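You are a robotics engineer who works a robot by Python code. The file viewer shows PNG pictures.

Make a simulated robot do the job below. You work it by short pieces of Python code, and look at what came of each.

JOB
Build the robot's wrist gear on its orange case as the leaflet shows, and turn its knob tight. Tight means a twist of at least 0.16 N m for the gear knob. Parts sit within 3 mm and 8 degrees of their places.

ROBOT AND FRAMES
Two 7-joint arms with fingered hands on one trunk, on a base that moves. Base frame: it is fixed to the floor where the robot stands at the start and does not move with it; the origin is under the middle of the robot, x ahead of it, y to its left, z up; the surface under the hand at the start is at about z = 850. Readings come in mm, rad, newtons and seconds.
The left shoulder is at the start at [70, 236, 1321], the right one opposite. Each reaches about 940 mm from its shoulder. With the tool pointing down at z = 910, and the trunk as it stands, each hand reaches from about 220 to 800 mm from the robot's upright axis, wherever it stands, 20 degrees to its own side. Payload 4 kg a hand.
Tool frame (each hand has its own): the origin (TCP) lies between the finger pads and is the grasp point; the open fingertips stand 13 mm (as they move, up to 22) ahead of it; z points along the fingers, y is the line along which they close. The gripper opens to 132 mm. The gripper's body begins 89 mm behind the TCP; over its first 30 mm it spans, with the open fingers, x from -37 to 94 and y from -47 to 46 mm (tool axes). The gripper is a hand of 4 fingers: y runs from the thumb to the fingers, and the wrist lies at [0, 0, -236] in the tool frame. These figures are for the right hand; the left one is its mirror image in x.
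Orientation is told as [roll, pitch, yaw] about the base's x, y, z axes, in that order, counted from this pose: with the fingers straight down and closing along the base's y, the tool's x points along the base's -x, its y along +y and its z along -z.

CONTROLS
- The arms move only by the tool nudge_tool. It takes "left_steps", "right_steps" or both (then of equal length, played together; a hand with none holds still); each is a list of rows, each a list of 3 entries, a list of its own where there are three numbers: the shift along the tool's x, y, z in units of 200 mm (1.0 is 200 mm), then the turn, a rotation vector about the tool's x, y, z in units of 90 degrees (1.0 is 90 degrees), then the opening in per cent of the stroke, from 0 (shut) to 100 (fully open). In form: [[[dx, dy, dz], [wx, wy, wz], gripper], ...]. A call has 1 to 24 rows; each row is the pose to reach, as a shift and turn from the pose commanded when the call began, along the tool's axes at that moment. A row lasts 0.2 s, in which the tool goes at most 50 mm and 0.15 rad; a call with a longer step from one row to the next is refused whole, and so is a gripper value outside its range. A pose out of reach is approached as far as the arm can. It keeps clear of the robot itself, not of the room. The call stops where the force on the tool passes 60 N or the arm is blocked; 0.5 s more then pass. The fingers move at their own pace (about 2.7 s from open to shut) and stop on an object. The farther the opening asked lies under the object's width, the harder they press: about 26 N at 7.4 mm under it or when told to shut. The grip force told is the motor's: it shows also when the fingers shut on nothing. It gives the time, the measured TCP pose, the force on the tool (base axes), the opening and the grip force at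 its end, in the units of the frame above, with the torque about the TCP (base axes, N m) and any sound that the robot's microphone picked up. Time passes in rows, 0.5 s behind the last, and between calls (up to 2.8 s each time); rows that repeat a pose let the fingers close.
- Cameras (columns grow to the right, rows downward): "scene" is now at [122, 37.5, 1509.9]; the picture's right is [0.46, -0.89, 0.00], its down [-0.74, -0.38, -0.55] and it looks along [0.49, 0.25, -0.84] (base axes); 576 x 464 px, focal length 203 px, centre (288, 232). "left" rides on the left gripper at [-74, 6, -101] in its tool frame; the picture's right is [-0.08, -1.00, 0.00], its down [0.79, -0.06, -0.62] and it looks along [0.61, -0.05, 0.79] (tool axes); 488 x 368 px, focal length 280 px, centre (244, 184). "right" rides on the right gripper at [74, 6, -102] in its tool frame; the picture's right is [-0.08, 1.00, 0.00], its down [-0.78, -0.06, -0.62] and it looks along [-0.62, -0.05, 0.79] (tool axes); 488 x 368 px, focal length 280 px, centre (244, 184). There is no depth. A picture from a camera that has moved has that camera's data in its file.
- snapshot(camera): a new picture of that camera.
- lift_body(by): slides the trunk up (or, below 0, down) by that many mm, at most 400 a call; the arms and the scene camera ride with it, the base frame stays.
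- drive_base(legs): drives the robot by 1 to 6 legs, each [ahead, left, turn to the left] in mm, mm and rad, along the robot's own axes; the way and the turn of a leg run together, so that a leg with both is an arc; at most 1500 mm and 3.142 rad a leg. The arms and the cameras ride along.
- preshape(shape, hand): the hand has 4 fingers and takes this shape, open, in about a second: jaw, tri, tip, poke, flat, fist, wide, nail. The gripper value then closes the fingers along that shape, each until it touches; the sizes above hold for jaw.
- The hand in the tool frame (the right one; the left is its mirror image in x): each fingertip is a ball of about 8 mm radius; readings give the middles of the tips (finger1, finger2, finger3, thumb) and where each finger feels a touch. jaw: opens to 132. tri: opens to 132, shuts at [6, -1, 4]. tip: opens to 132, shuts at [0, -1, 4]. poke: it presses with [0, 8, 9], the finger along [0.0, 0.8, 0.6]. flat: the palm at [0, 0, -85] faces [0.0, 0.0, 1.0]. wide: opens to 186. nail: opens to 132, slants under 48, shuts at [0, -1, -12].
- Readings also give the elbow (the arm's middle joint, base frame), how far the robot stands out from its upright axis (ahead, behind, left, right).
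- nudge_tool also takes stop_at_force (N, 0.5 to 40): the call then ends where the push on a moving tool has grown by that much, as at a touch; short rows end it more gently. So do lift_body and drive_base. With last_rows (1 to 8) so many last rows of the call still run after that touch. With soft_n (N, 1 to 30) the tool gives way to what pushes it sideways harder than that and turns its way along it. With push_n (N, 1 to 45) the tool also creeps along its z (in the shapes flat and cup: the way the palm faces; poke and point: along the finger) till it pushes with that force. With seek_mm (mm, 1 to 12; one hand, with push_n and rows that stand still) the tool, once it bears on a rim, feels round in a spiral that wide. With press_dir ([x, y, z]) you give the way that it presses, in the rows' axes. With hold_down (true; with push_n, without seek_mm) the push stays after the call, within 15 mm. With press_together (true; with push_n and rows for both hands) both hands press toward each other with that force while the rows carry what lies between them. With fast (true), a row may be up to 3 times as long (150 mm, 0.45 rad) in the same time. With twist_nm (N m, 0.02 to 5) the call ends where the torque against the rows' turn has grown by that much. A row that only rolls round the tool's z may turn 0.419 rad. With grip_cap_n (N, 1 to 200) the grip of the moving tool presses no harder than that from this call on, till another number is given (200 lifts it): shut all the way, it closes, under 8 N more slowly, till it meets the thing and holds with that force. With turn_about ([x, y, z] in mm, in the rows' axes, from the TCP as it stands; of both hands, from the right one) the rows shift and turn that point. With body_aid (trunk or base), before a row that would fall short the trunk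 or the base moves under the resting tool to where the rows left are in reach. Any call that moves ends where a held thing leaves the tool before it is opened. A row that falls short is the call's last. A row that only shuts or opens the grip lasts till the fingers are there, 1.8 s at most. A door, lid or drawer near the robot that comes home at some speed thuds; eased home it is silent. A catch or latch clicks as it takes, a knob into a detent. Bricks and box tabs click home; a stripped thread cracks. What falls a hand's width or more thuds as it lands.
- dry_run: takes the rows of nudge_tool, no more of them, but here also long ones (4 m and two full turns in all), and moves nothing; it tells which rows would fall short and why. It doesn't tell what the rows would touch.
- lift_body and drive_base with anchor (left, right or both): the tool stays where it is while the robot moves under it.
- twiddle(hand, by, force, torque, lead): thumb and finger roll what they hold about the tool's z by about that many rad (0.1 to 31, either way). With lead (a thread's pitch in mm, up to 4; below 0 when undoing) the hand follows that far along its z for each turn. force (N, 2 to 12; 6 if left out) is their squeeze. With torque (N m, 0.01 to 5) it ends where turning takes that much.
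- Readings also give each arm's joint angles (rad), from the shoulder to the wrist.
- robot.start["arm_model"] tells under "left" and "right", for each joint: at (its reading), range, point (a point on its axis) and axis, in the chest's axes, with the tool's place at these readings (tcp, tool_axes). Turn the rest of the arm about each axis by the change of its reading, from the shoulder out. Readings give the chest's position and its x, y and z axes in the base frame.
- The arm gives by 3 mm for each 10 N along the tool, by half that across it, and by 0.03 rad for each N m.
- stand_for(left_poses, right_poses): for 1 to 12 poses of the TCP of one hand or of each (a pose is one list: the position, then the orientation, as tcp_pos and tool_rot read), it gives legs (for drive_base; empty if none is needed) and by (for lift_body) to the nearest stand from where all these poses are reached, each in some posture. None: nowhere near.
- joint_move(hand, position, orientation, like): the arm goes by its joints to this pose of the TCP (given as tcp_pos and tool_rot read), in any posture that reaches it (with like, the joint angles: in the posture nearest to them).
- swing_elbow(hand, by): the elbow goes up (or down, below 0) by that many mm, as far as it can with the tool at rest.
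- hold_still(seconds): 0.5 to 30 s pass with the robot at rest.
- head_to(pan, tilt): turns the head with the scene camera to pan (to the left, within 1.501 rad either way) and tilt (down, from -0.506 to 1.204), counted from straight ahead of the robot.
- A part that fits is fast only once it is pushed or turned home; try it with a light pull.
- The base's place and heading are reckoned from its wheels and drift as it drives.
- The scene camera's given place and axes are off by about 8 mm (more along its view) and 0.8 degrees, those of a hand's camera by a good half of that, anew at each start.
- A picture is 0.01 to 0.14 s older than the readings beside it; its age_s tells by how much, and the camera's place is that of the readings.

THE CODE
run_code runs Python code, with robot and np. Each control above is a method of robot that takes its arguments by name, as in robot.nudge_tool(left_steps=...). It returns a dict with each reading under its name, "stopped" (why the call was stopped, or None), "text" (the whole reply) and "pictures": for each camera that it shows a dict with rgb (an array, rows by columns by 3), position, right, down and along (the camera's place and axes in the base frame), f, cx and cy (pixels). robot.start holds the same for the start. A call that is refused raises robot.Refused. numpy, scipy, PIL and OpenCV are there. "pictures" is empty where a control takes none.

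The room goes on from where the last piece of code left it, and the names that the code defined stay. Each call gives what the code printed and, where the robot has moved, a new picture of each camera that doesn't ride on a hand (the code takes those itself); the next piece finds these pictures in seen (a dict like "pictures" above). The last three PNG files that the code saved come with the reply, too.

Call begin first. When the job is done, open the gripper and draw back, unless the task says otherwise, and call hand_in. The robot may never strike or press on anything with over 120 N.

Request:
begin()

```text
The code runs in /workdir/runs/start0.
clock: 0.0
left_tcp_pos: [318.2, 367.1, 1081.8]
left_tool_rot: [-0.002, 0.0, 0.0]
left_contact_force: [0.0, -1.1, 0.8]
left_moment: [0.0, -0.01, 0.01]
left_width: 132.0
left_gripper_force: 0.1
left_shape: jaw
left_fingertips: [[-23.2, 74.1, 5.2], [-0.6, 73.7, 4.7], [23.7, 74.7, 5.2], [0.0, -76.0, 3.4]]
left_joint angles: [-0.044, 1.972, 0.143, 2.505, -1.293, 0.305, -2.126]
left_elbow: [107.4, 552.8, 1458.9]
right_tcp_pos: [483.1, 46.0, 1182.9]
right_tool_rot: [-0.001, 0.003, -0.001]
right_contact_force: [0.1, 0.1, 0.4]
right_moment: [0.0, 0.02, -0.01]
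right_width: 132.0
right_gripper_force: 0.0
right_shape: jaw
right_fingertips: [[22.9, 74.2, 5.1], [-0.5, 73.7, 5.5], [-23.3, 74.6, 5.4], [-0.9, -74.6, 4.0]]
right_joint angles: [2.117, 0.061, -1.73, 1.552, -1.461, 0.546, 1.478]
right_elbow: [370.1, -227.9, 1497.9]
trunk travel left (down, up): [-800.0, 140.0]
robot x, y, heading: [-0.5, 0.1, 0.003]
stands out: [529.0, 288.0, 638.0, 299.0]
chest position: [3.9, 2.2, 1319.8]
chest axes: [[1.0, 0.0, -0.0028], [0.0, 1.0, -0.0018], [0.0028, 0.0018, 1.0]]
head pan, tilt: [0.475, 0.988]
at 0 s; pictures: scene
```

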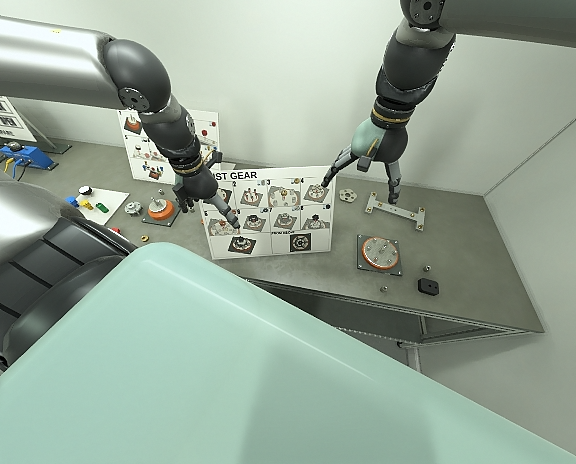

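```python
from PIL import Image
import cv2, time
print(robot.start.keys())
print(robot.start['arm_model'])
def save(p,name,scale=2):
    im=Image.fromarray(p['rgb']); im=im.resize((int(im.width*scale),int(im.height*scale)),Image.LANCZOS); im.save(name)
P={}
for c in ['scene','left','right']:
    r=robot.snapshot(camera=c)
    P[c]=r['pictures'][c]
    save(P[c],c+'.png',2.5)
    print({k:v for k,v in P[c].items() if k!='rgb'})
print(r['text'])
```

```text
dict_keys(['stopped', 'text', 'clock', 'left_tcp_pos', 'left_tool_rot', 'left_contact_force', 'left_moment', 'left_width', 'left_gripper_force', 'left_shape', 'left_fingertips', 'left_joint angles', 'left_elbow', 'right_tcp_pos', 'right_tool_rot', 'right_contact_force', 'right_moment', 'right_width', 'right_gripper_force', 'right_shape', 'right_fingertips', 'right_joint angles', 'right_elbow', 'trunk travel left (down, up)', 'robot x, y, heading', 'stands out', 'chest position', 'chest axes', 'head pan, tilt', 'pictures', 'arm_model'])
{'left': {'at': [-0.04328, 1.97205, 0.14329, 2.50507, -1.29311, 0.30613, -2.12581], 'range': [[-1.15192, 2.96706], [-0.40143, 2.56563], [-2.56563, 2.56563], [0.03491, 2.51327], [-1.46608, 1.46608], [-2.00713, 2.00713], [-3.00197, 3.00197]], 'point': [[66.3, 159.9, 0.7], [66.3, 233.2, 0.9], [68.0, 329.0, 41.7], [103.0, 550.9, 139.8], [290.4, 350.1, 76.4], [310.9, 362.8, 1.7], [311.1, 362.9, -53.3]], 'axis': [[0.0, -1.0, -0.0018], [0.9992, 0.0001, -0.0404], [-0.0158, -0.9199, -0.3918], [0.1059, 0.3881, -0.9155], [-0.8089, -0.5018, -0.3064], [-0.5271, 0.8498, -0.0001], [-0.0046, -0.0027, 1.0]], 'slides': [False, False, False, False, False, False, False], 'tcp': [312.0, 363.4, -234.6], 'tool_axes': [[-1.0, -0.0002, -0.0046], [-0.0002, 1.0, 0.0026], [0.0046, 0.0027, -1.0]]}, 'right': {'at': [2.11796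, 0.06056, -1.72892, 1.55142, -1.46032, 0.54664, 1.47794], 'range': [[-1.15192, 2.96706], [-0.40143, 2.56563], [-2.56563, 2.56563], [0.03491, 2.51327], [-1.46608, 1.46608], [-2.00713, 2.00713], [-3.00197, 3.00197]], 'point': [[66.3, -164.6, 0.2], [66.3, -237.9, 0.0], [155.0, -244.3, 54.4], [366.1, -228.3, 178.0], [434.7, 45.0, 168.9], [475.6, 41.4, 102.0], [475.9, 41.5, 47.0]], 'axis': [[0.0, -1.0, -0.0018], [0.5226, 0.0015, -0.8526], [0.851, -0.0615, 0.5215], [-0.5079, 0.1557, 0.8472], [0.8483, -0.0805, 0.5234], [0.0928, 0.9957, 0.0028], [0.0045, 0.0024, -1.0]], 'slides': [False, False, False, False, False, False, False], 'tcp': [476.7, 42.0, -134.3], 'tool_axes': [[-1.0, 0.0001, -0.0045], [0.0001, 1.0, 0.0024], [0.0045, 0.0024, -1.0]]}}
{'position': array([ 122. ,   37.5, 1509.9]), 'right': array([ 4.568e-01, -8.895e-01,  3.000e-04]), 'down': array([-0.7439, -0.3823, -0.5481]), 'along': array([ 0.4877,  0.2502, -0.8364]), 'f': 203.2, 'cx': 288.0, 'cy': 232.0, 'age_s': 0.101}
{'position': array([ 392.2,  374.5, 1184.1]), 'right': array([ 7.74e-02, -9.97e-01, -5.00e-04]), 'down': array([-0.7839, -0.0612,  0.6178]), 'along': array([-0.616 , -0.0474, -0.7864]), 'f': 279.8, 'cx': 244.0, 'cy': 184.0, 'age_s': 0.119}
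{'position': array([ 409.3,   52.1, 1283.9]), 'right': array([ 0.0753,  0.9972, -0.0025]), 'down': array([ 0.7853, -0.0578,  0.6163]), 'along': array([ 0.6145, -0.0484, -0.7874]), 'f': 279.8, 'cx': 244.0, 'cy': 184.0, 'age_s': 0.112}
taken
at 0 s; pictures: scene.png, left.png, right.png
```

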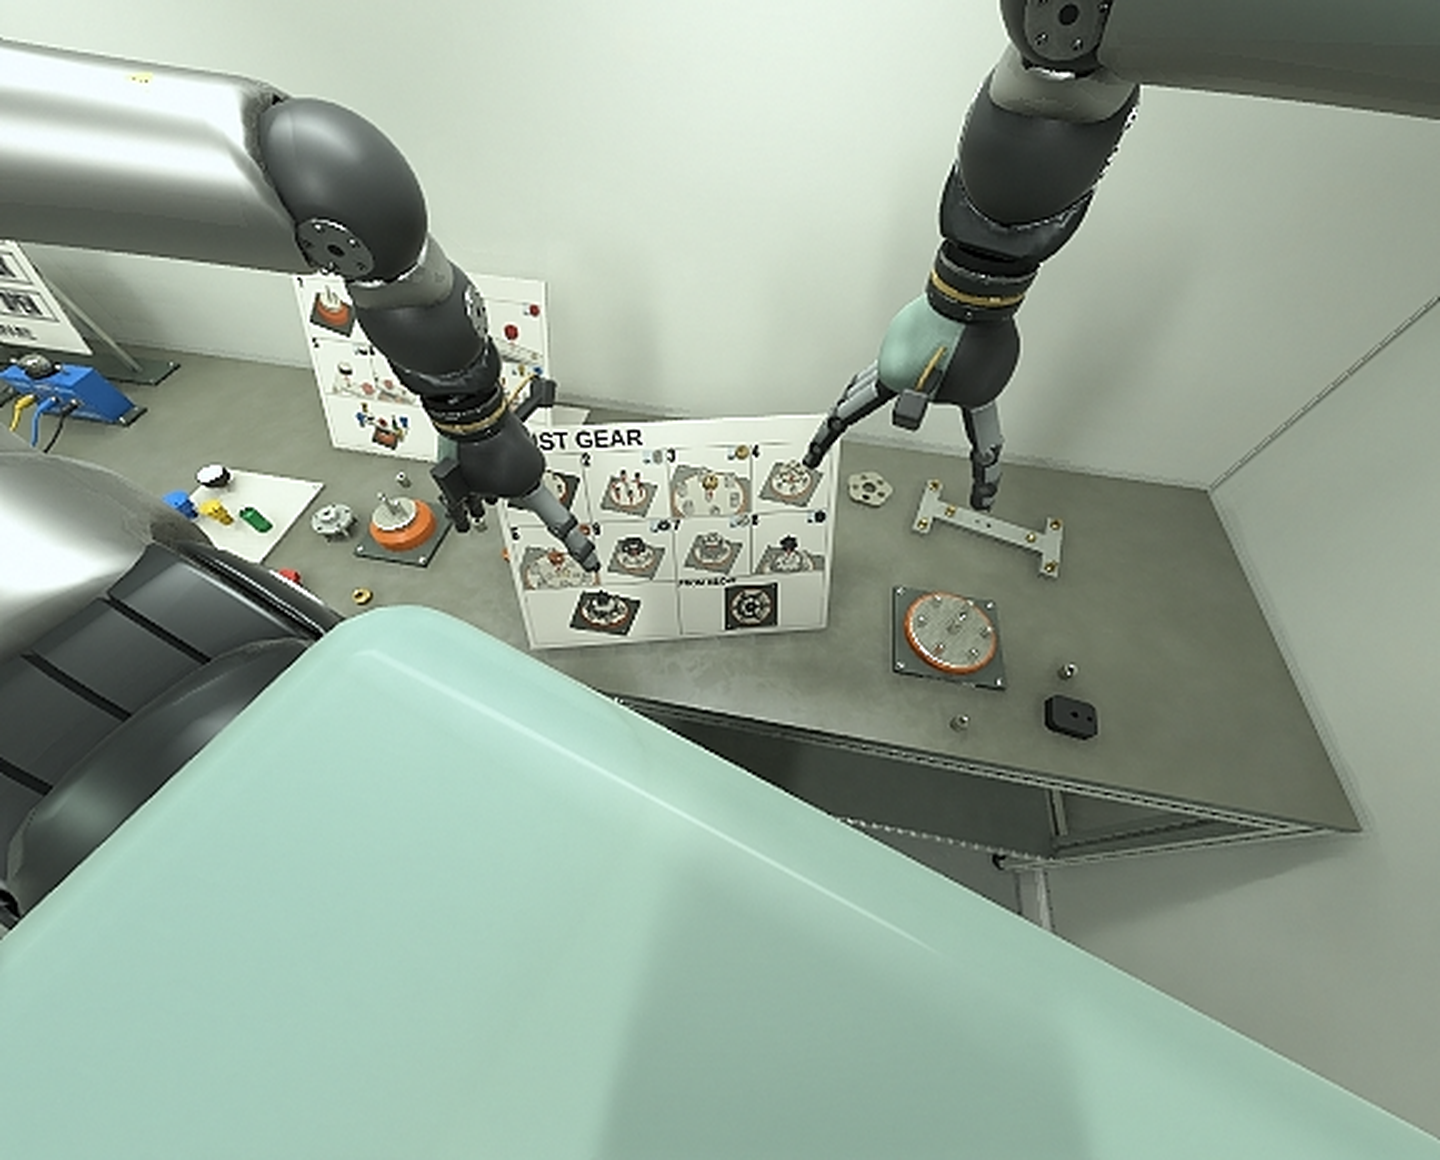

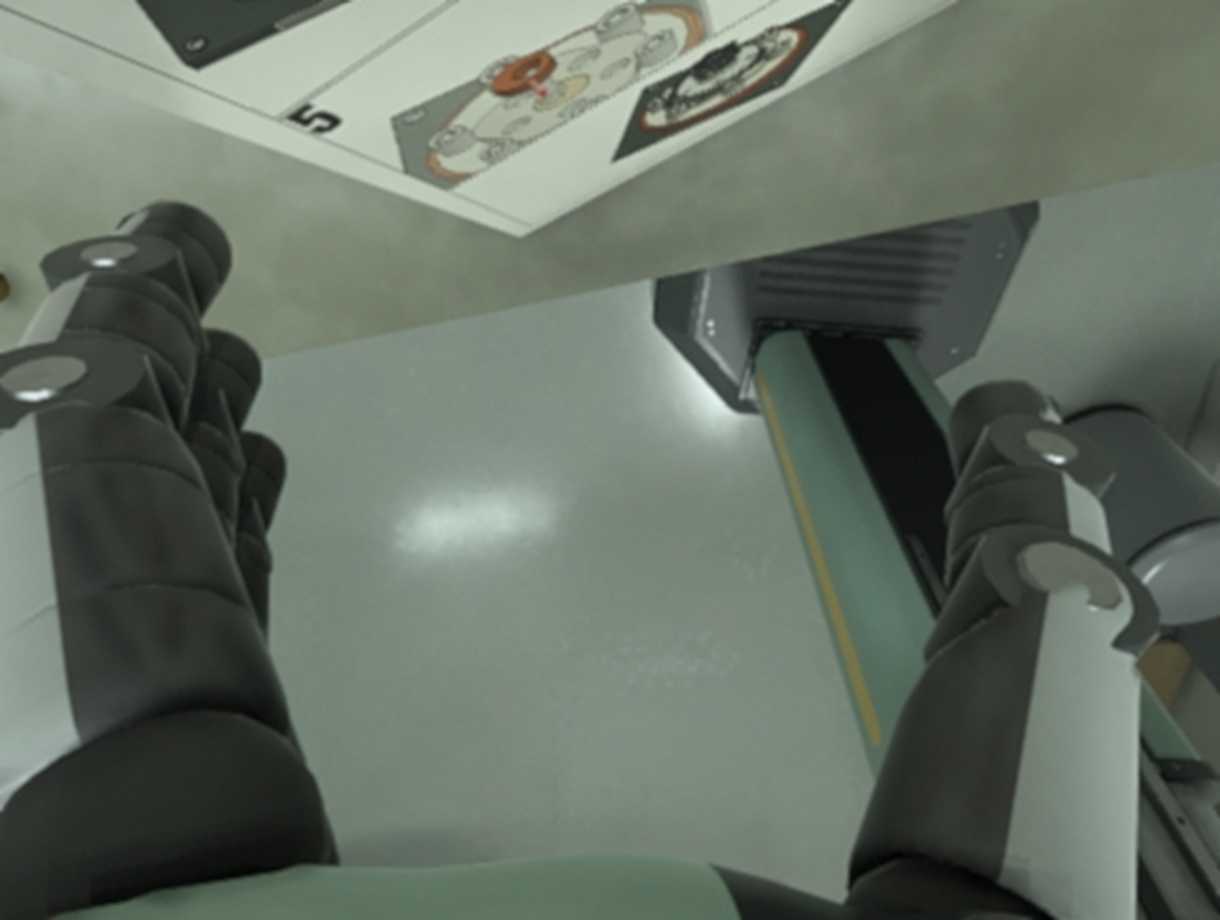

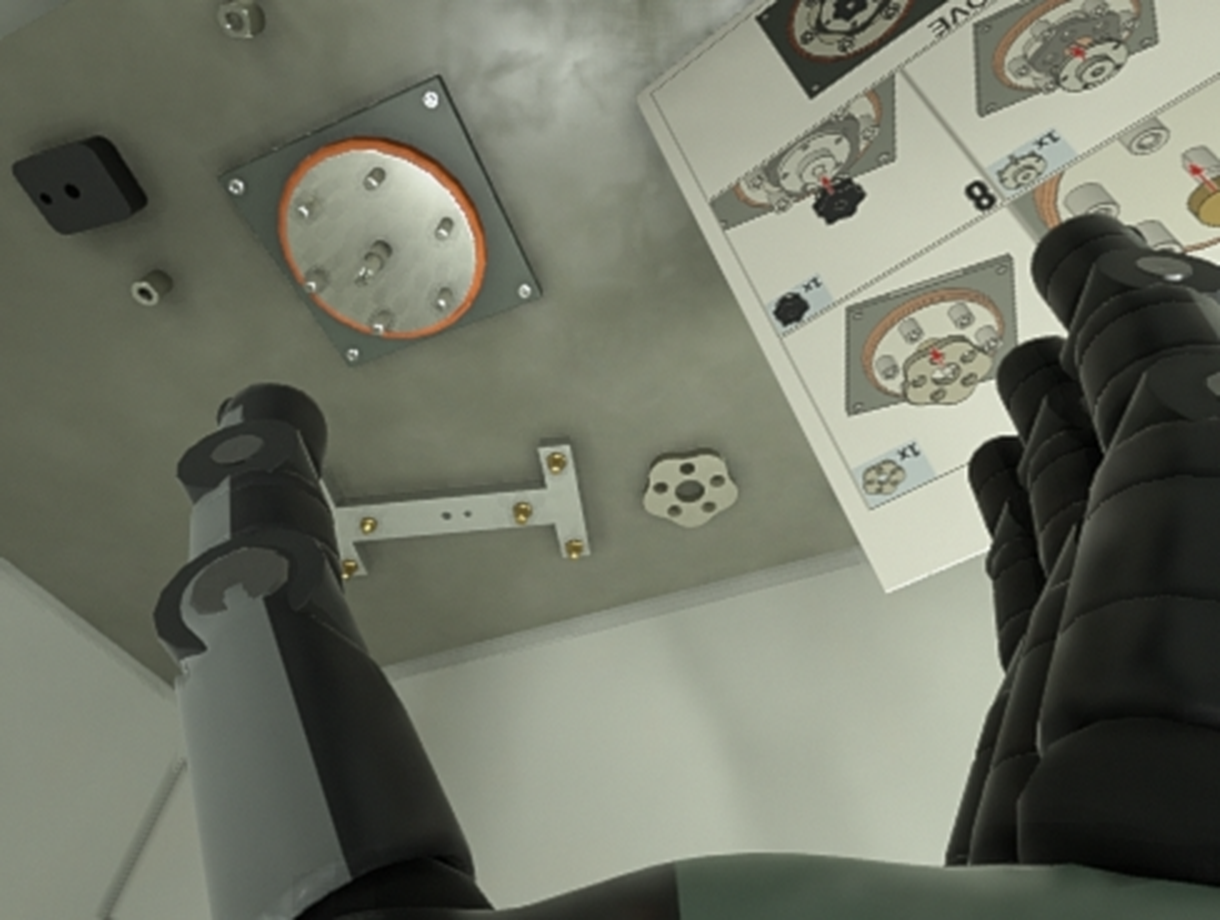

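```python
from scipy.spatial.transform import Rotation as Rot
R0=np.diag([-1.,1,-1])
def rpy2R(r): return Rot.from_euler('xyz',r).as_matrix()@R0
def R2rpy(R): return Rot.from_matrix(R@R0.T).as_euler('xyz')
def ray(p,u,v):
    d=np.array(p['along'])+np.array(p['right'])*(u-p['cx'])/p['f']+np.array(p['down'])*(v-p['cy'])/p['f']
    return np.array(p['position']),d/np.linalg.norm(d)
def hit(p,u,v,z=850):
    o,d=ray(p,u,v); return o+d*(z-o[2])/d[2]
def proj(p,X):
    X=np.array(X,float)-p['position']; z=X@p['along']
    return np.stack([p['cx']+p['f']*(X@p['right'])/z,p['cy']+p['f']*(X@p['down'])/z],-1)
def tri(obs):
    A=np.zeros((3,3));b=np.zeros(3)
    for p,u,v in obs:
        o,d=ray(p,u,v);M=np.eye(3)-np.outer(d,d);A+=M;b+=M@o
    X=np.linalg.solve(A,b)
    return X,[np.round(proj(p,X)-[u,v],1) for p,u,v in obs]
np.set_printoptions(precision=2,suppress=True,linewidth=150)
s=P['scene']
for n,(u,v) in dict(case=(952,632),case2=(400,520),leafL=(530,648),leafR=(828,628),disc=(870,489),roller=(960,722),roller2=(1067,670),blk=(1070,717),brass=(362,596),cor=(1360,830),cor2=(1210,490),edge=(620,700),carrier=(333,520),knob=(213,476)).items():
    print(n,hit(s,u/2.5,v/2.5))
r_=P['right']
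print(tri([(s,828/2.5,628/2.5),(r_,638/2.5,95/2.5)]))
print(tri([(s,843/2.5,412/2.5),(r_,888/2.5,592/2.5)]))
print(tri([(s,870/2.5,489/2.5),(r_,690/2.5,489/2.5)]))
r=robot.head_to(pan=1.0,tilt=0.75)
print(r['text'])
p=robot.snapshot(camera='scene')['pictures']['scene']; save(p,'a.png',2.5);P['s2']=p
r=robot.head_to(pan=0.0,tilt=0.75)
p=robot.snapshot(camera='scene')['pictures']['scene']; save(p,'b.png',2.5);P['s3']=p
```

```text
case [ 580.61 -106.82  850.  ]
case2 [368.07 769.06 850.  ]
leafL [279.58 423.13 850.  ]
leafR [504.31  56.05 850.  ]
disc [797.73  87.6  850.  ]
roller [ 452.51 -147.17  850.  ]
roller2 [ 594.27 -263.09  850.  ]
blk [ 525.59 -274.84  850.  ]
brass [232.01 706.01 850.  ]
cor [ 538.02 -594.24  850.  ]
cor2 [1068.63 -444.74  850.  ]
edge [273.7  266.36 850.  ]
carrier [316.55 869.32 850.  ]
knob [ 289.68 1145.29  850.  ]
(array([484.1 ,  57.49, 884.83]), [array([-0.7, -0.3]), array([-1.9,  0.2])])
(array([ 577.69,  123.71, 1148.86]), [array([-0.3,  2.4]), array([3.3, 8. ])])
(array([703.1 ,  80.51, 942.41]), [array([0., 0.]), array([0., 0.])])
clock: 1.4
left_tcp_pos: [317.7, 367.2, 1081.8]
left_tool_rot: [-0.002, 0.0, 0.0]
left_contact_force: [-0.4, 0.4, 0.4]
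left_moment: [0.02, -0.04, -0.01]
left_width: 132.0
left_gripper_force: 0.0
left_shape: jaw
left_fingertips: [[-23.2, 74.1, 5.2], [-0.6, 73.7, 4.7], [23.7, 74.7, 5.2], [0.0, -76.0, 3.4]]
left_joint angles: [-0.04, 1.97, 0.141, 2.505, -1.295, 0.307, -2.128]
left_elbow: [107.4, 552.8, 1458.9]
right_tcp_pos: [483.7, 46.5, 1183.4]
right_tool_rot: [-0.001, 0.003, -0.001]
right_contact_force: [0.0, 0.1, 0.0]
right_moment: [-0.01, 0.02, 0.0]
right_width: 132.0
right_gripper_force: 0.1
right_shape: jaw
right_fingertips: [[22.9, 74.2, 5.1], [-0.5, 73.7, 5.5], [-23.3, 74.6, 5.4], [-0.9, -74.6, 4.0]]
right_joint angles: [2.119, 0.061, -1.73, 1.55, -1.461, 0.548, 1.477]
right_elbow: [370.1, -227.9, 1497.9]
trunk travel left (down, up): [-800.0, 140.0]
robot x, y, heading: [-0.5, 0.1, 0.003]
stands out: [530.0, 288.0, 639.0, 299.0]
chest position: [3.9, 2.2, 1319.8]
chest axes: [[1.0, 0.0, -0.0028], [0.0, 1.0, -0.0018], [0.0028, 0.0018, 1.0]]
head pan, tilt: [1.0, 0.749]
at 3 s; pictures: scene, a.png, b.png
```

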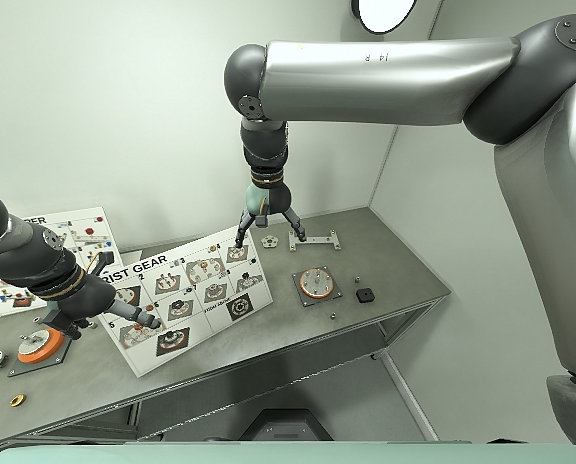

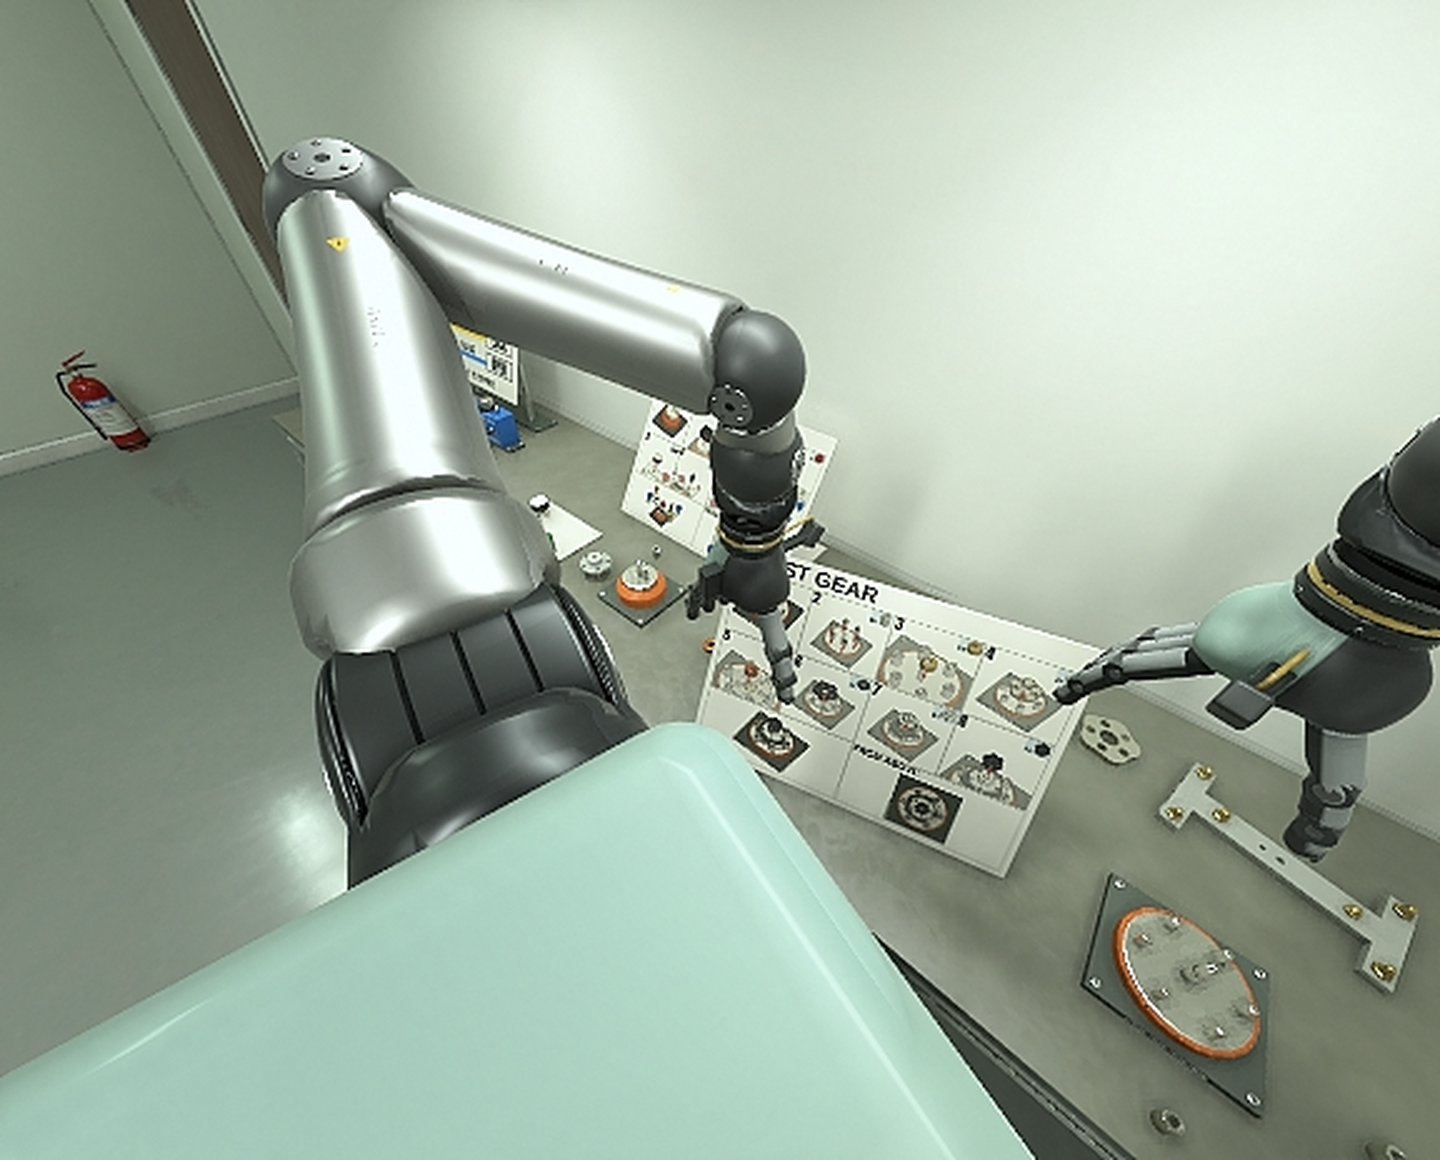

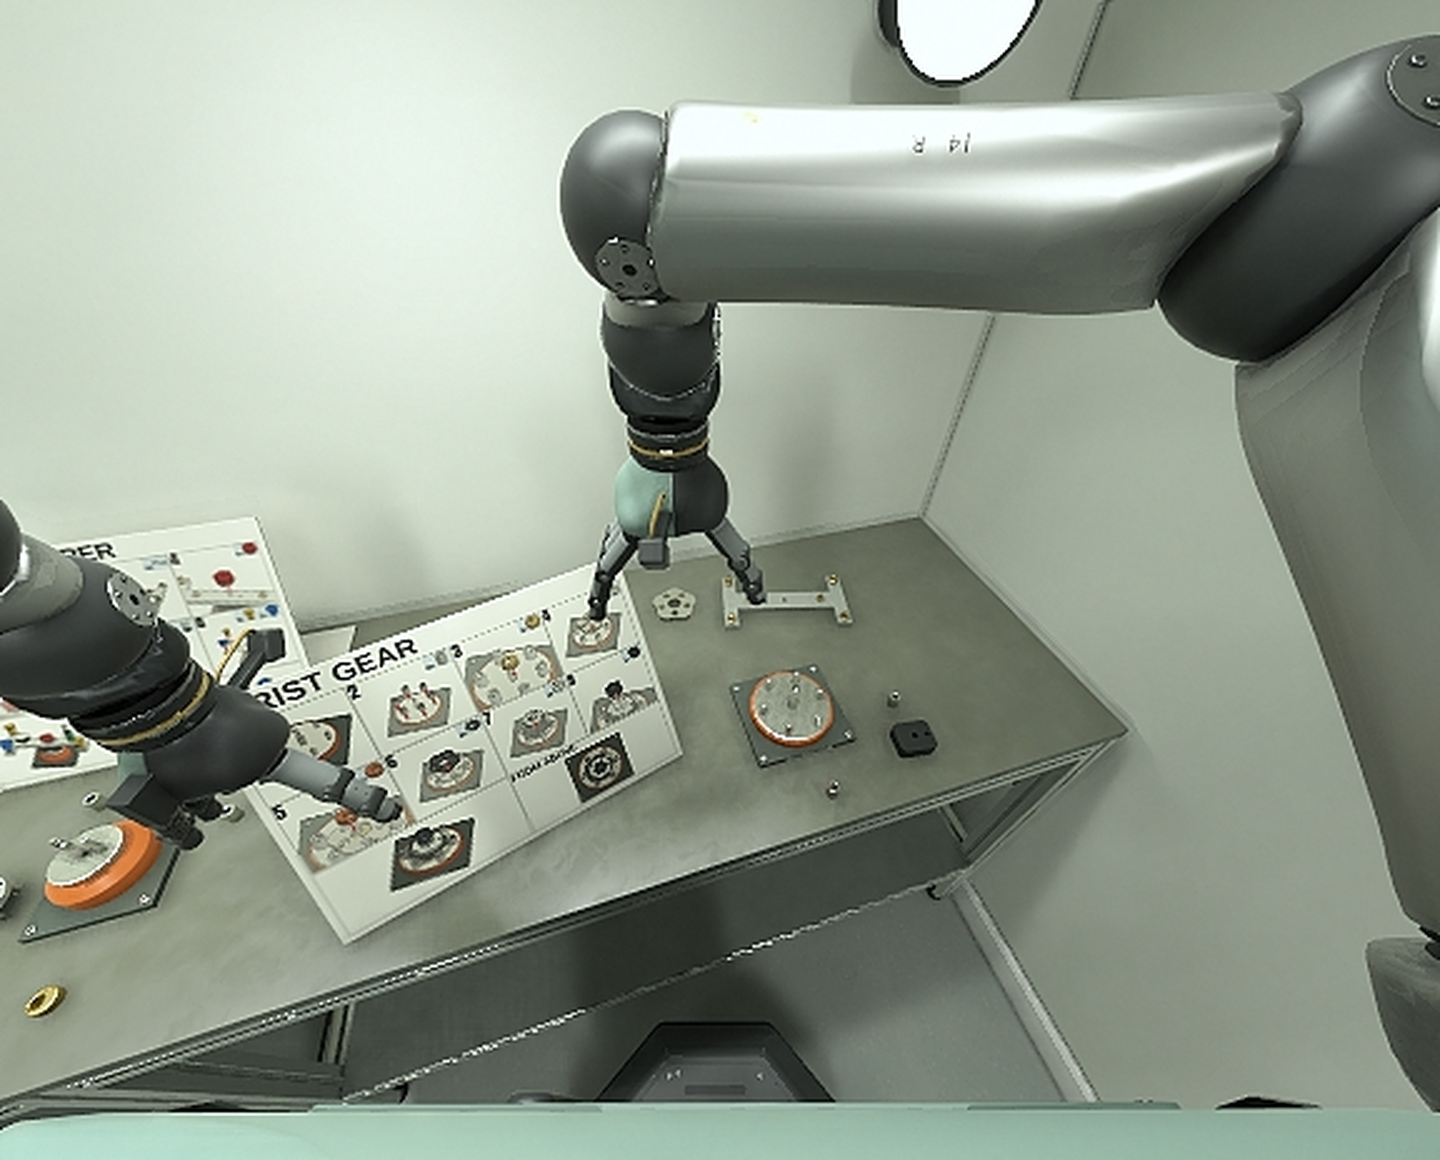

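```python
S={'last':r}
G={'left':100,'right':100}
def upd(r):
    if 'left_tcp_pos' in r: S['last']=r
    return r
def pose(h):
    r=S['last']; return np.array(r[h+'_tcp_pos'],float),rpy2R(r[h+'_tool_rot'])
def brief(r,h):
    print(h,'t',r.get('clock'),'pos',r[h+'_tcp_pos'],'rot',r[h+'_tool_rot'],'F',r[h+'_contact_force'],'M',r[h+'_moment'],'w',r[h+'_width'],'gf',r[h+'_gripper_force'],'stop',r['stopped'])
    for l in r['text'].split('\n'):
        if not any(l.startswith(k) for k in ['clock','left_','right_','trunk','robot x','stands','chest','head pan']): print('   |',l)
        elif 'touch' in l and l.startswith(h): print('   |',l)
def mkrows(h,pos=None,R=None,g=None,step=40,astep=0.13,n=None):
    p0,Rc=pose(h)
    if pos is None: pos=p0
    if R is None: R=Rc
    if g is None: g=G[h]
    d=Rc.T@(np.array(pos,float)-p0); w=Rot.from_matrix(Rc.T@R).as_rotvec()
    if n is None: n=int(max(1,np.ceil(np.linalg.norm(d)/step),np.ceil(np.linalg.norm(w)/astep)))
    return [[list(map(float,d*k/n/200)),list(map(float,w*k/n/(np.pi/2))),float(g)] for k in range(1,n+1)]
def move(h,pos=None,R=None,g=None,step=40,astep=0.13,quiet=False,**kw):
    if g is not None: G[h]=g
    p0,Rc=pose(h)
    if pos is None: pos=p0
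    if R is None: R=Rc
    for it in range(6):
        rows=mkrows(h,pos,R,g,step,astep)
        r=upd(robot.nudge_tool(**{h+'_steps':rows[:24]},**kw))
        if len(rows)<=24 or r['stopped']: break
    if not quiet or r['stopped']: brief(r,h)
    return r
def dry(h,pos=None,R=None,n=8):
    r=robot.dry_run(**{h+'_steps':mkrows(h,pos,R,n=n)}); print(r['text']); return r
def snap(c,name=None,scale=2.5,rot=0):
    r=robot.snapshot(camera=c); p=r['pictures'][c]
    if name:
        P[name]=p
        im=Image.fromarray(p['rgb']); im=im.resize((int(im.width*scale),int(im.height*scale)),Image.LANCZOS)
        if rot: im=im.rotate(rot,expand=True)
        im.save(name+'.png')
    return p
def crop(p,name,u,v,w,h=None,scale=6):
    h=h or w
    Image.fromarray(p['rgb']).crop((int(u-w/2),int(v-h/2),int(u+w/2),int(v+h/2))).resize((int(w*scale),int(h*scale)),Image.BICUBIC).save(name+'.png')
# camera in tool frame
CAM={}
for h in ['left','right']:
    p=P[h]; pt=np.array(robot.start[h+'_tcp_pos']); Rt=rpy2R(robot.start[h+'_tool_rot'])
    CAM[h]=(Rt.T@(p['position']-pt),Rt.T@np.stack([p['right'],p['down'],p['along']],1))
    print(CAM[h])
s3=P['s3'];s2=P['s2']
for n,a,b,c in [('BR',(828,628),(682,755),(1005,877)),('BL',(530,648),(345,943),None)]:
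    print(n,hit(s,a[0]/2.5,a[1]/2.5),hit(s3,b[0]/2.5,b[1]/2.5))
print(hit(P['left'],523/2.5,236/2.5),hit(P['right'],638/2.5,95/2.5))
print(tri([(s3,345/2.5,943/2.5),(P['left'],523/2.5,236/2.5)]))
r=move('left',pose('left')[0]+[-20,0,170])
```

```text
(array([ -74.  ,    7.2 , -102.31]), array([[-0.08,  0.78,  0.62],
       [-1.  , -0.06, -0.05],
       [ 0.  , -0.62,  0.79]]))
(array([  74.11,    5.93, -100.78]), array([[-0.07, -0.78, -0.62],
       [ 1.  , -0.06, -0.05],
       [ 0.  , -0.62,  0.79]]))
BR [504.31  56.05 850.  ] [505.   56.3 850. ]
BL [279.58 423.13 850.  ] [281.13 417.79 850.  ]
[265.03 407.16 850.  ] [490.57  60.58 850.  ]
(array([275.43, 403.79, 874.82]), [array([-0.6,  0.3]), array([ 0.8, -0.8])])
left t 5.2 pos [297.7, 368.2, 1252.1] rot [-0.002, 0.0, 0.0] F [0.5, -0.2, -0.4] M [-0.02, -0.04, 0.0] w 132.1 gf 0.0 stop None
   | left joints allow a turn about the tool's z of: [0.698, -5.236]
at 5 s; pictures: scene
```

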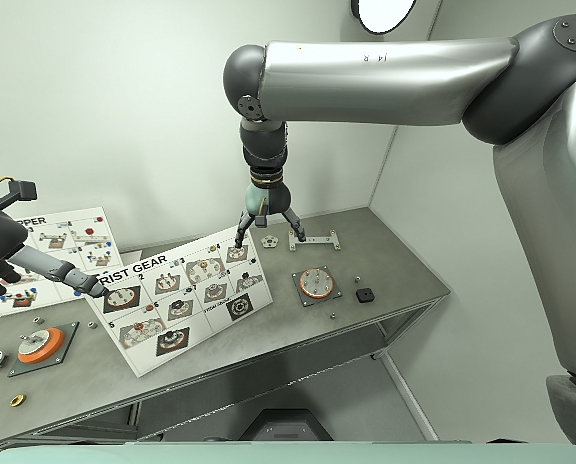

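```python
BL=np.array([275,410,860.]);BR=np.array([495,58,860.])
e=(BR-BL)/np.linalg.norm(BR-BL); print(e,np.linalg.norm(BR-BL))
def hitpl(p,u,v,X0,n):
    o,d=ray(p,u,v); return o+d*((X0-o)@n)/(d@n)
print(hitpl(s,843/2.5,412/2.5,BR,e), hitpl(P['right'],888/2.5,592/2.5,BR,e))
r=robot.head_to(pan=0.55,tilt=0.75)
p=snap('scene','a')
crop(p,'b',270,270,200,150,6)
```

```text
[ 0.53 -0.85  0.  ] 415.0951698104906
[ 611.91  131.07 1129.8 ] [ 647.83  153.52 1081.64]
at 7 s; pictures: scene, a.png, b.png
```

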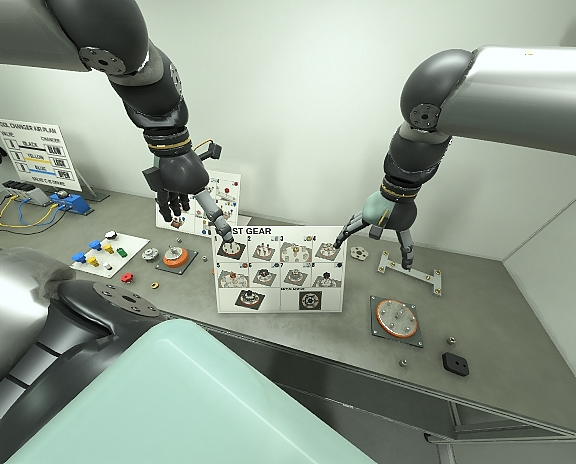

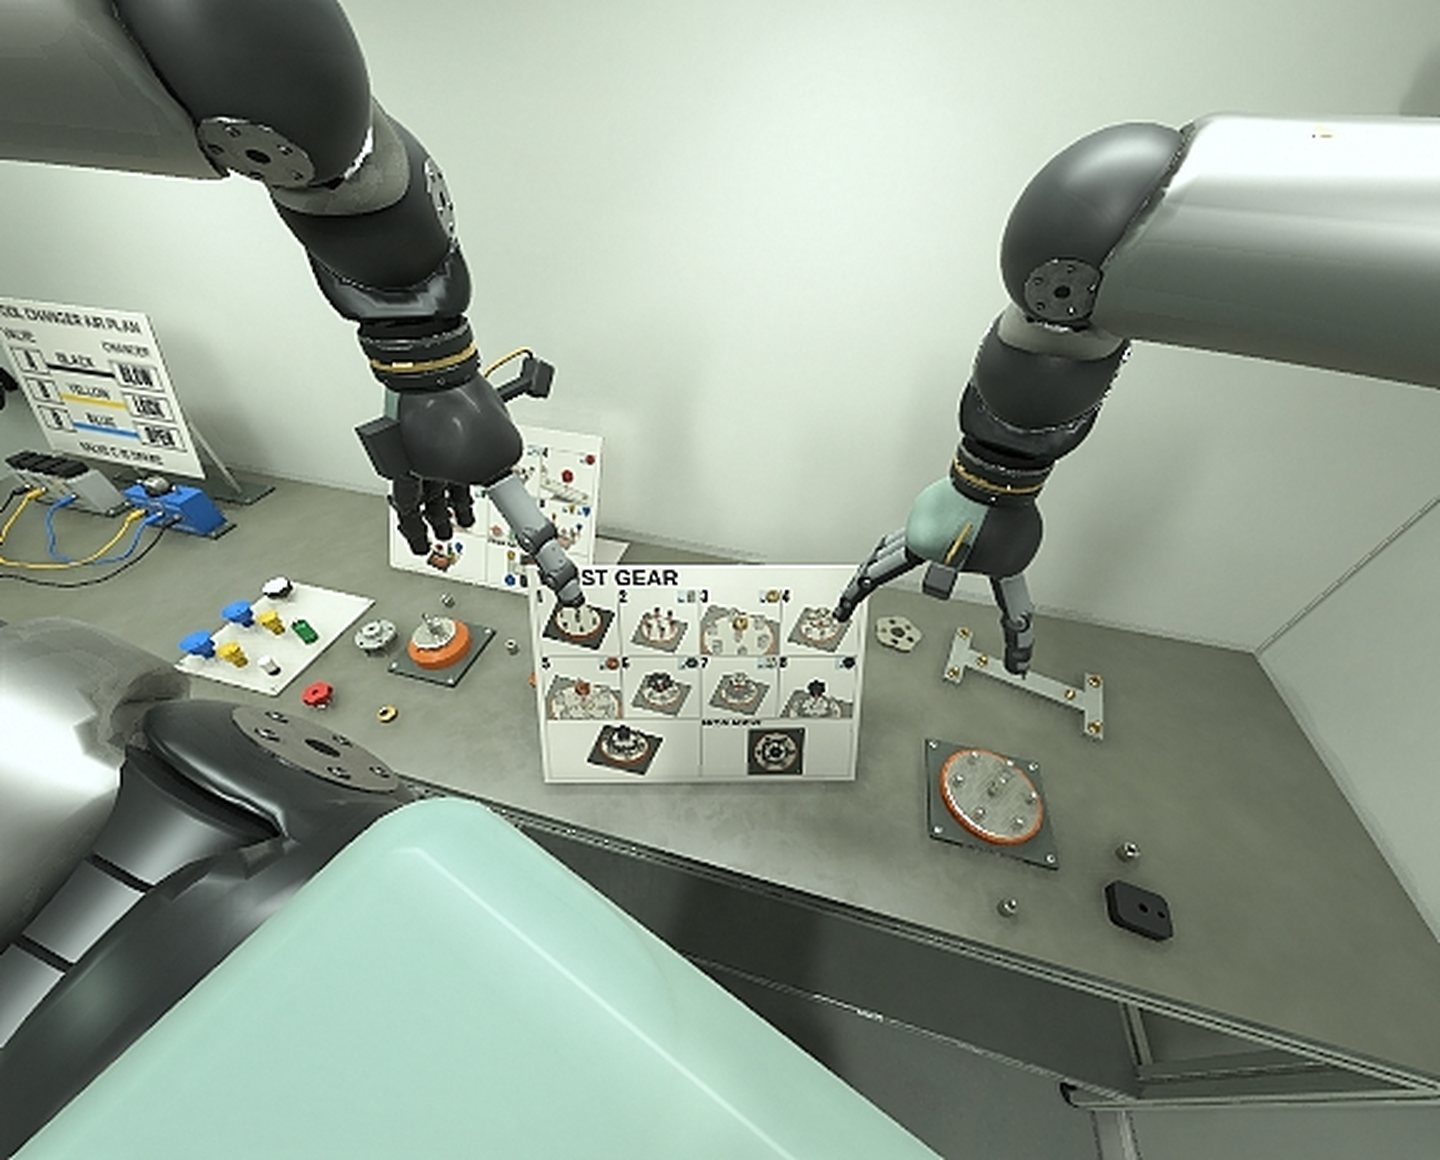

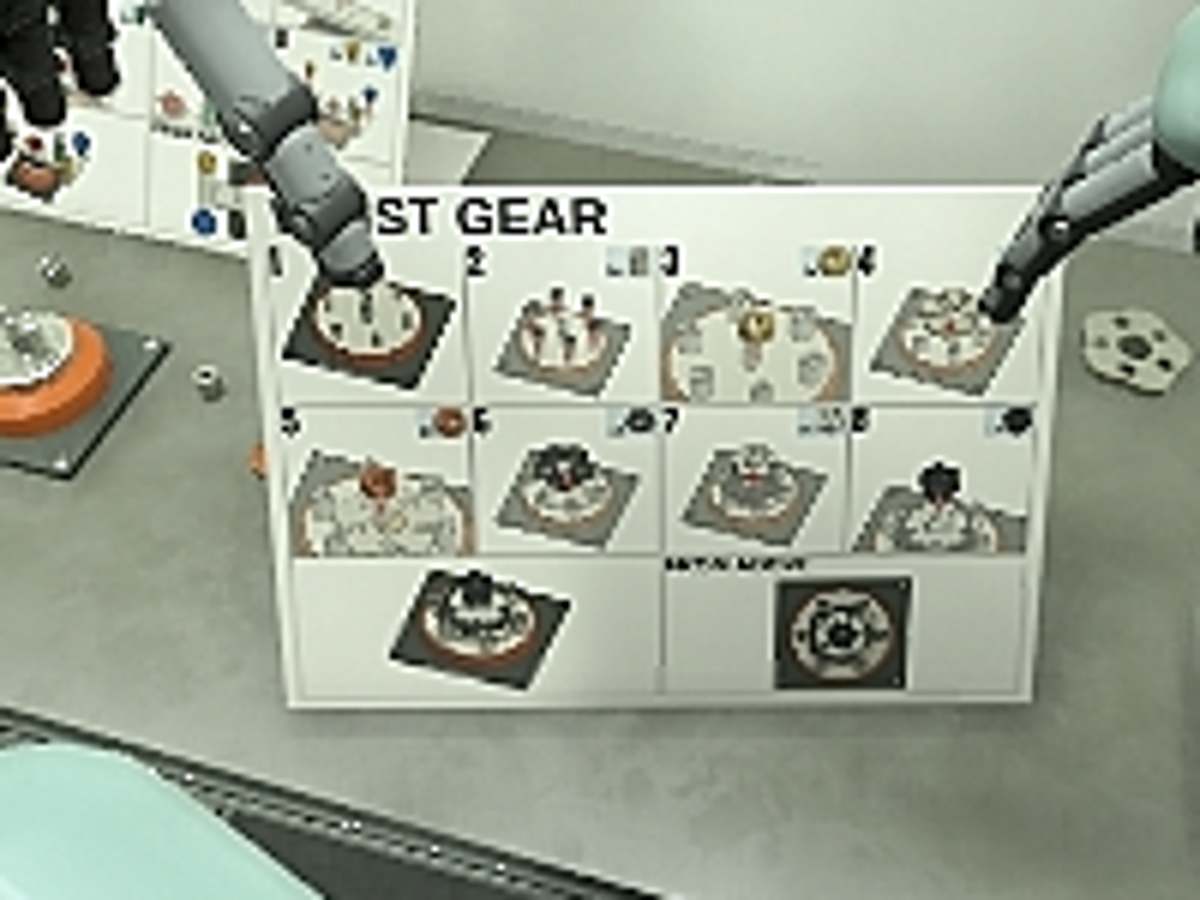

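```python
def RR(yaw,pitch=0,roll=0): return Rot.from_euler('z',yaw).as_matrix()@Rot.from_euler('y',pitch).as_matrix()@Rot.from_euler('x',roll).as_matrix()@R0
def lookpos(h,T,dist,R):
    c,Rc=CAM[h]; a=R@Rc[:,2]
    return np.array(T,float)-a*dist-R@c
TR=np.array([620,137,1120.]); up=(TR-BR); H=np.linalg.norm(up); up/=H
nl=np.cross(e,up); print(H,nl)
def LP(a,b): return BL+(BR-BL)*a+up*H*b
Rl=RR(0.556,-0.25)
for a,b in [(0.75,0.72),(0.25,0.72),(0.25,0.3),(0.75,0.3)]:
    t=lookpos('right',LP(a,b),230,Rl); print(t,(t-BL)@nl)
t=lookpos('right',LP(0.75,0.68),240,Rl)
dry('right',t,Rl)
```

```text
299.1086759022546 [-0.74 -0.46  0.49]
[ 454.85  161.93 1107.85] 104.24246443318708
[ 344.85  337.93 1107.85] 104.24246443318711
[292.35 304.75 998.65] 104.24246443318708
[402.35 128.75 998.65] 104.24246443318707
every row is in reach
right fingertips at the last pose, as now bent (base frame): [[385.0, 206.0, 1093.0], [404.0, 217.0, 1099.0], [423.0, 229.0, 1105.0], [482.0, 91.0, 1100.0]]
at 7 s; pictures: scene
```

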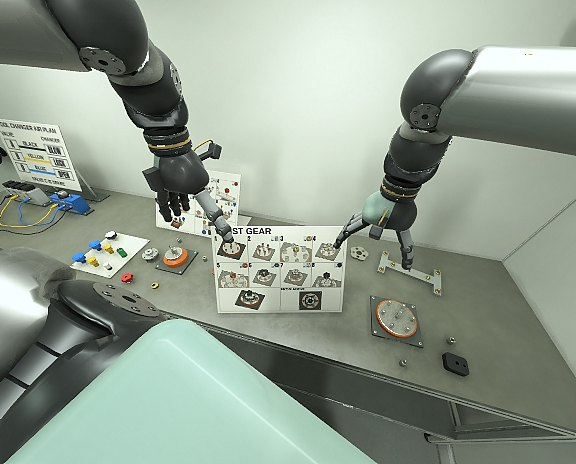

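```python
dry('left',[230,640,1250],RR(0.3))
move('left',[230,640,1250],RR(0.3))
move('right',t,Rl)
p=snap('right','a',3,180)
```

```text
every row is in reach
left fingertips at the last pose, as now bent (base frame): [[229.0, 715.0, 1247.0], [207.0, 708.0, 1247.0], [185.0, 702.0, 1247.0], [251.0, 565.0, 1248.0]]
left t 8.6 pos [229.7, 636.7, 1253.5] rot [-0.002, -0.001, 0.298] F [0.3, -0.1, 0.3] M [0.02, -0.01, -0.04] w 132.1 gf 0.0 stop None
   | left joints allow a turn about the tool's z of: [0.0, -5.934]
right t 10.8 pos [440.2, 155.1, 1104.8] rot [-0.005, -0.254, 0.554] F [0.3, 0.2, 0.0] M [-0.02, 0.05, 0.01] w 132.0 gf 0.1 stop None
   | right joints allow a turn about the tool's z of: [1.745, -2.443]
at 11 s; pictures: scene, a.png
```

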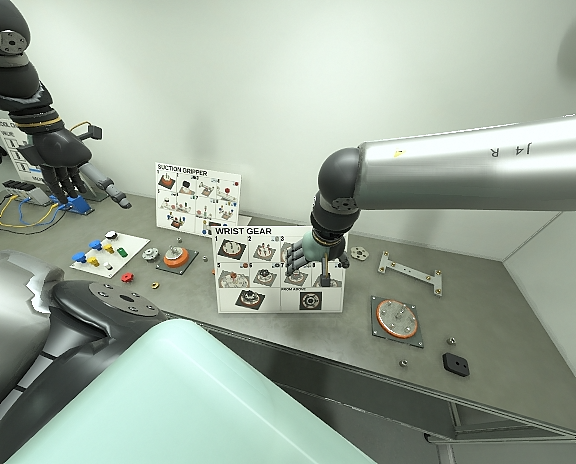

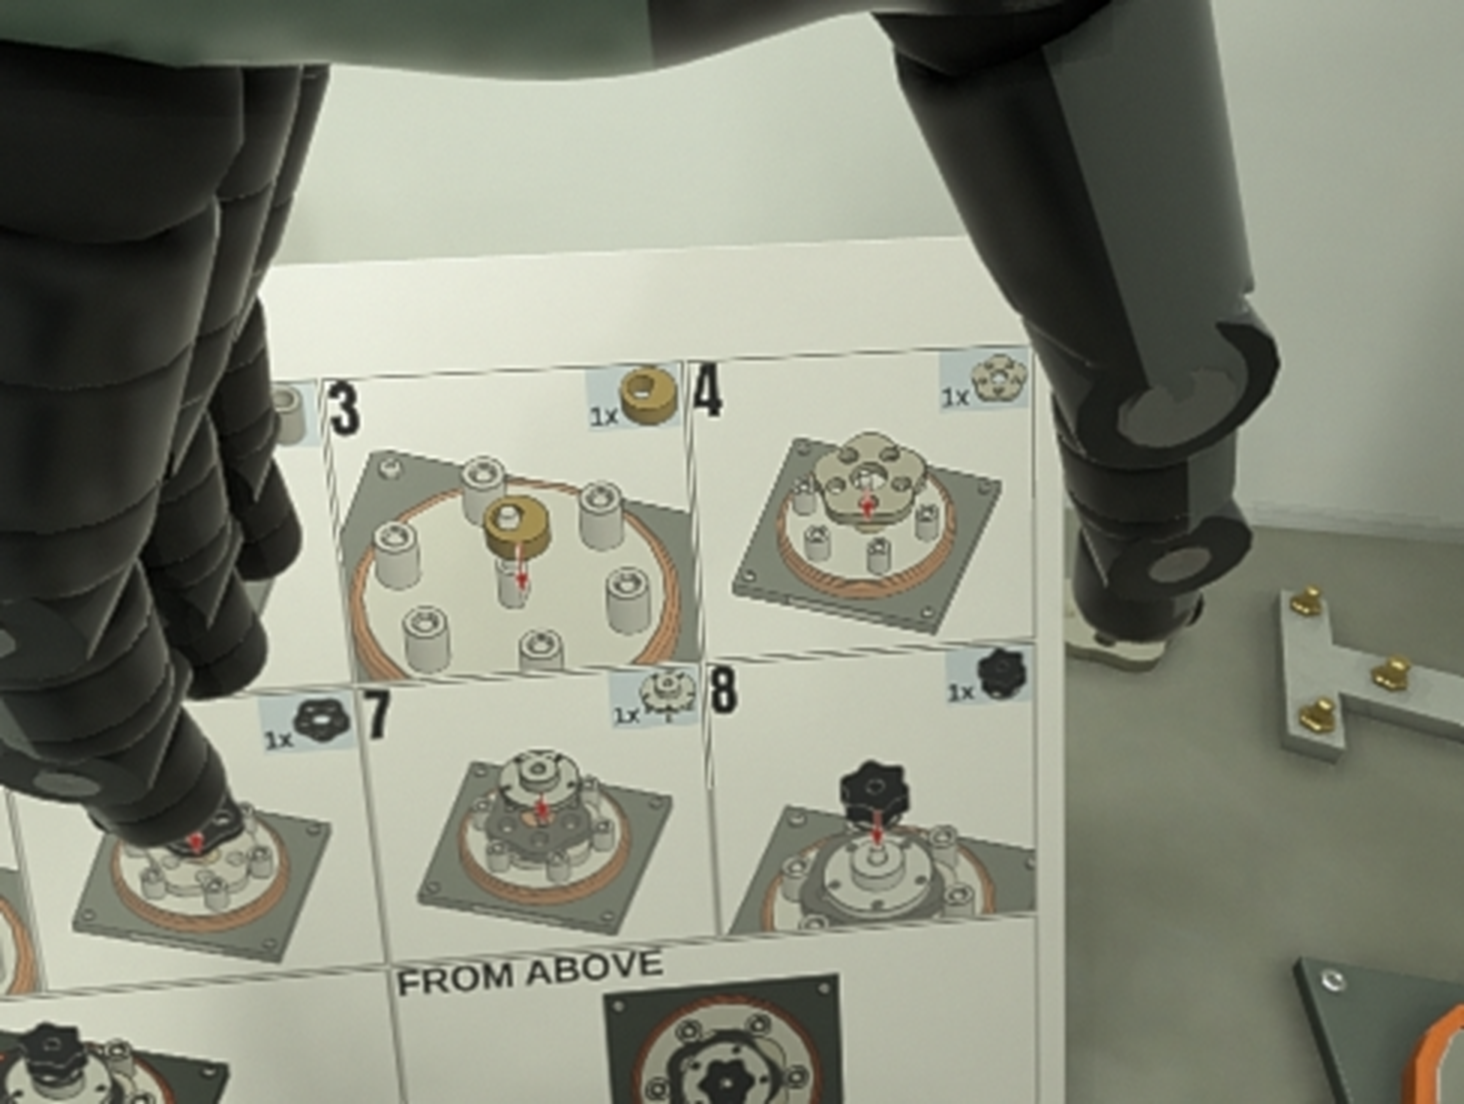

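```python
P['L1']=P['a']
move('right',lookpos('right',LP(0.27,0.62),220,Rl),Rl)
p=snap('right','L2',3,180)
move('right',lookpos('right',LP(0.27,0.28),220,Rl),Rl)
p=snap('right','L3',3,180)
move('right',lookpos('right',LP(0.73,0.28),220,Rl),Rl)
p=snap('right','L4',3,180)
```

```text
right t 12.2 pos [391.7, 241.7, 1091.4] rot [-0.001, -0.251, 0.556] F [-0.7, -0.2, 0.7] M [-0.02, -0.01, -0.03] w 132.0 gf 0.0 stop None
   | right hand out of reach, approached as far as the arm can: row 3 (row 3: the arm would meet the robot's body; short by 19.0 mm and 0.0 rad)
   | right joints allow a turn about the tool's z of: [1.571, 0.0]
right t 13.5 pos [376.1, 250.6, 1072.5] rot [0.002, -0.251, 0.563] F [0.7, 0.1, -0.3] M [0.0, 0.0, -0.02] w 132.0 gf 0.3 stop None
   | right hand out of reach, approached as far as the arm can: row 1 (row 1: joint 2, 5 at its end (1 is at the shoulder); short by 12.0 mm and 0.0 rad)
   | right joints allow a turn about the tool's z of: [1.571, -0.698]
right t 14.7 pos [401.5, 135.2, 985.5] rot [0.003, -0.25, 0.554] F [0.3, -0.6, -0.8] M [-0.02, 0.0, -0.02] w 132.0 gf 0.0 stop None
   | right joints allow a turn about the tool's z of: [1.571, -3.316]
at 15 s; pictures: scene, L2.png, L3.png, L4.png
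```

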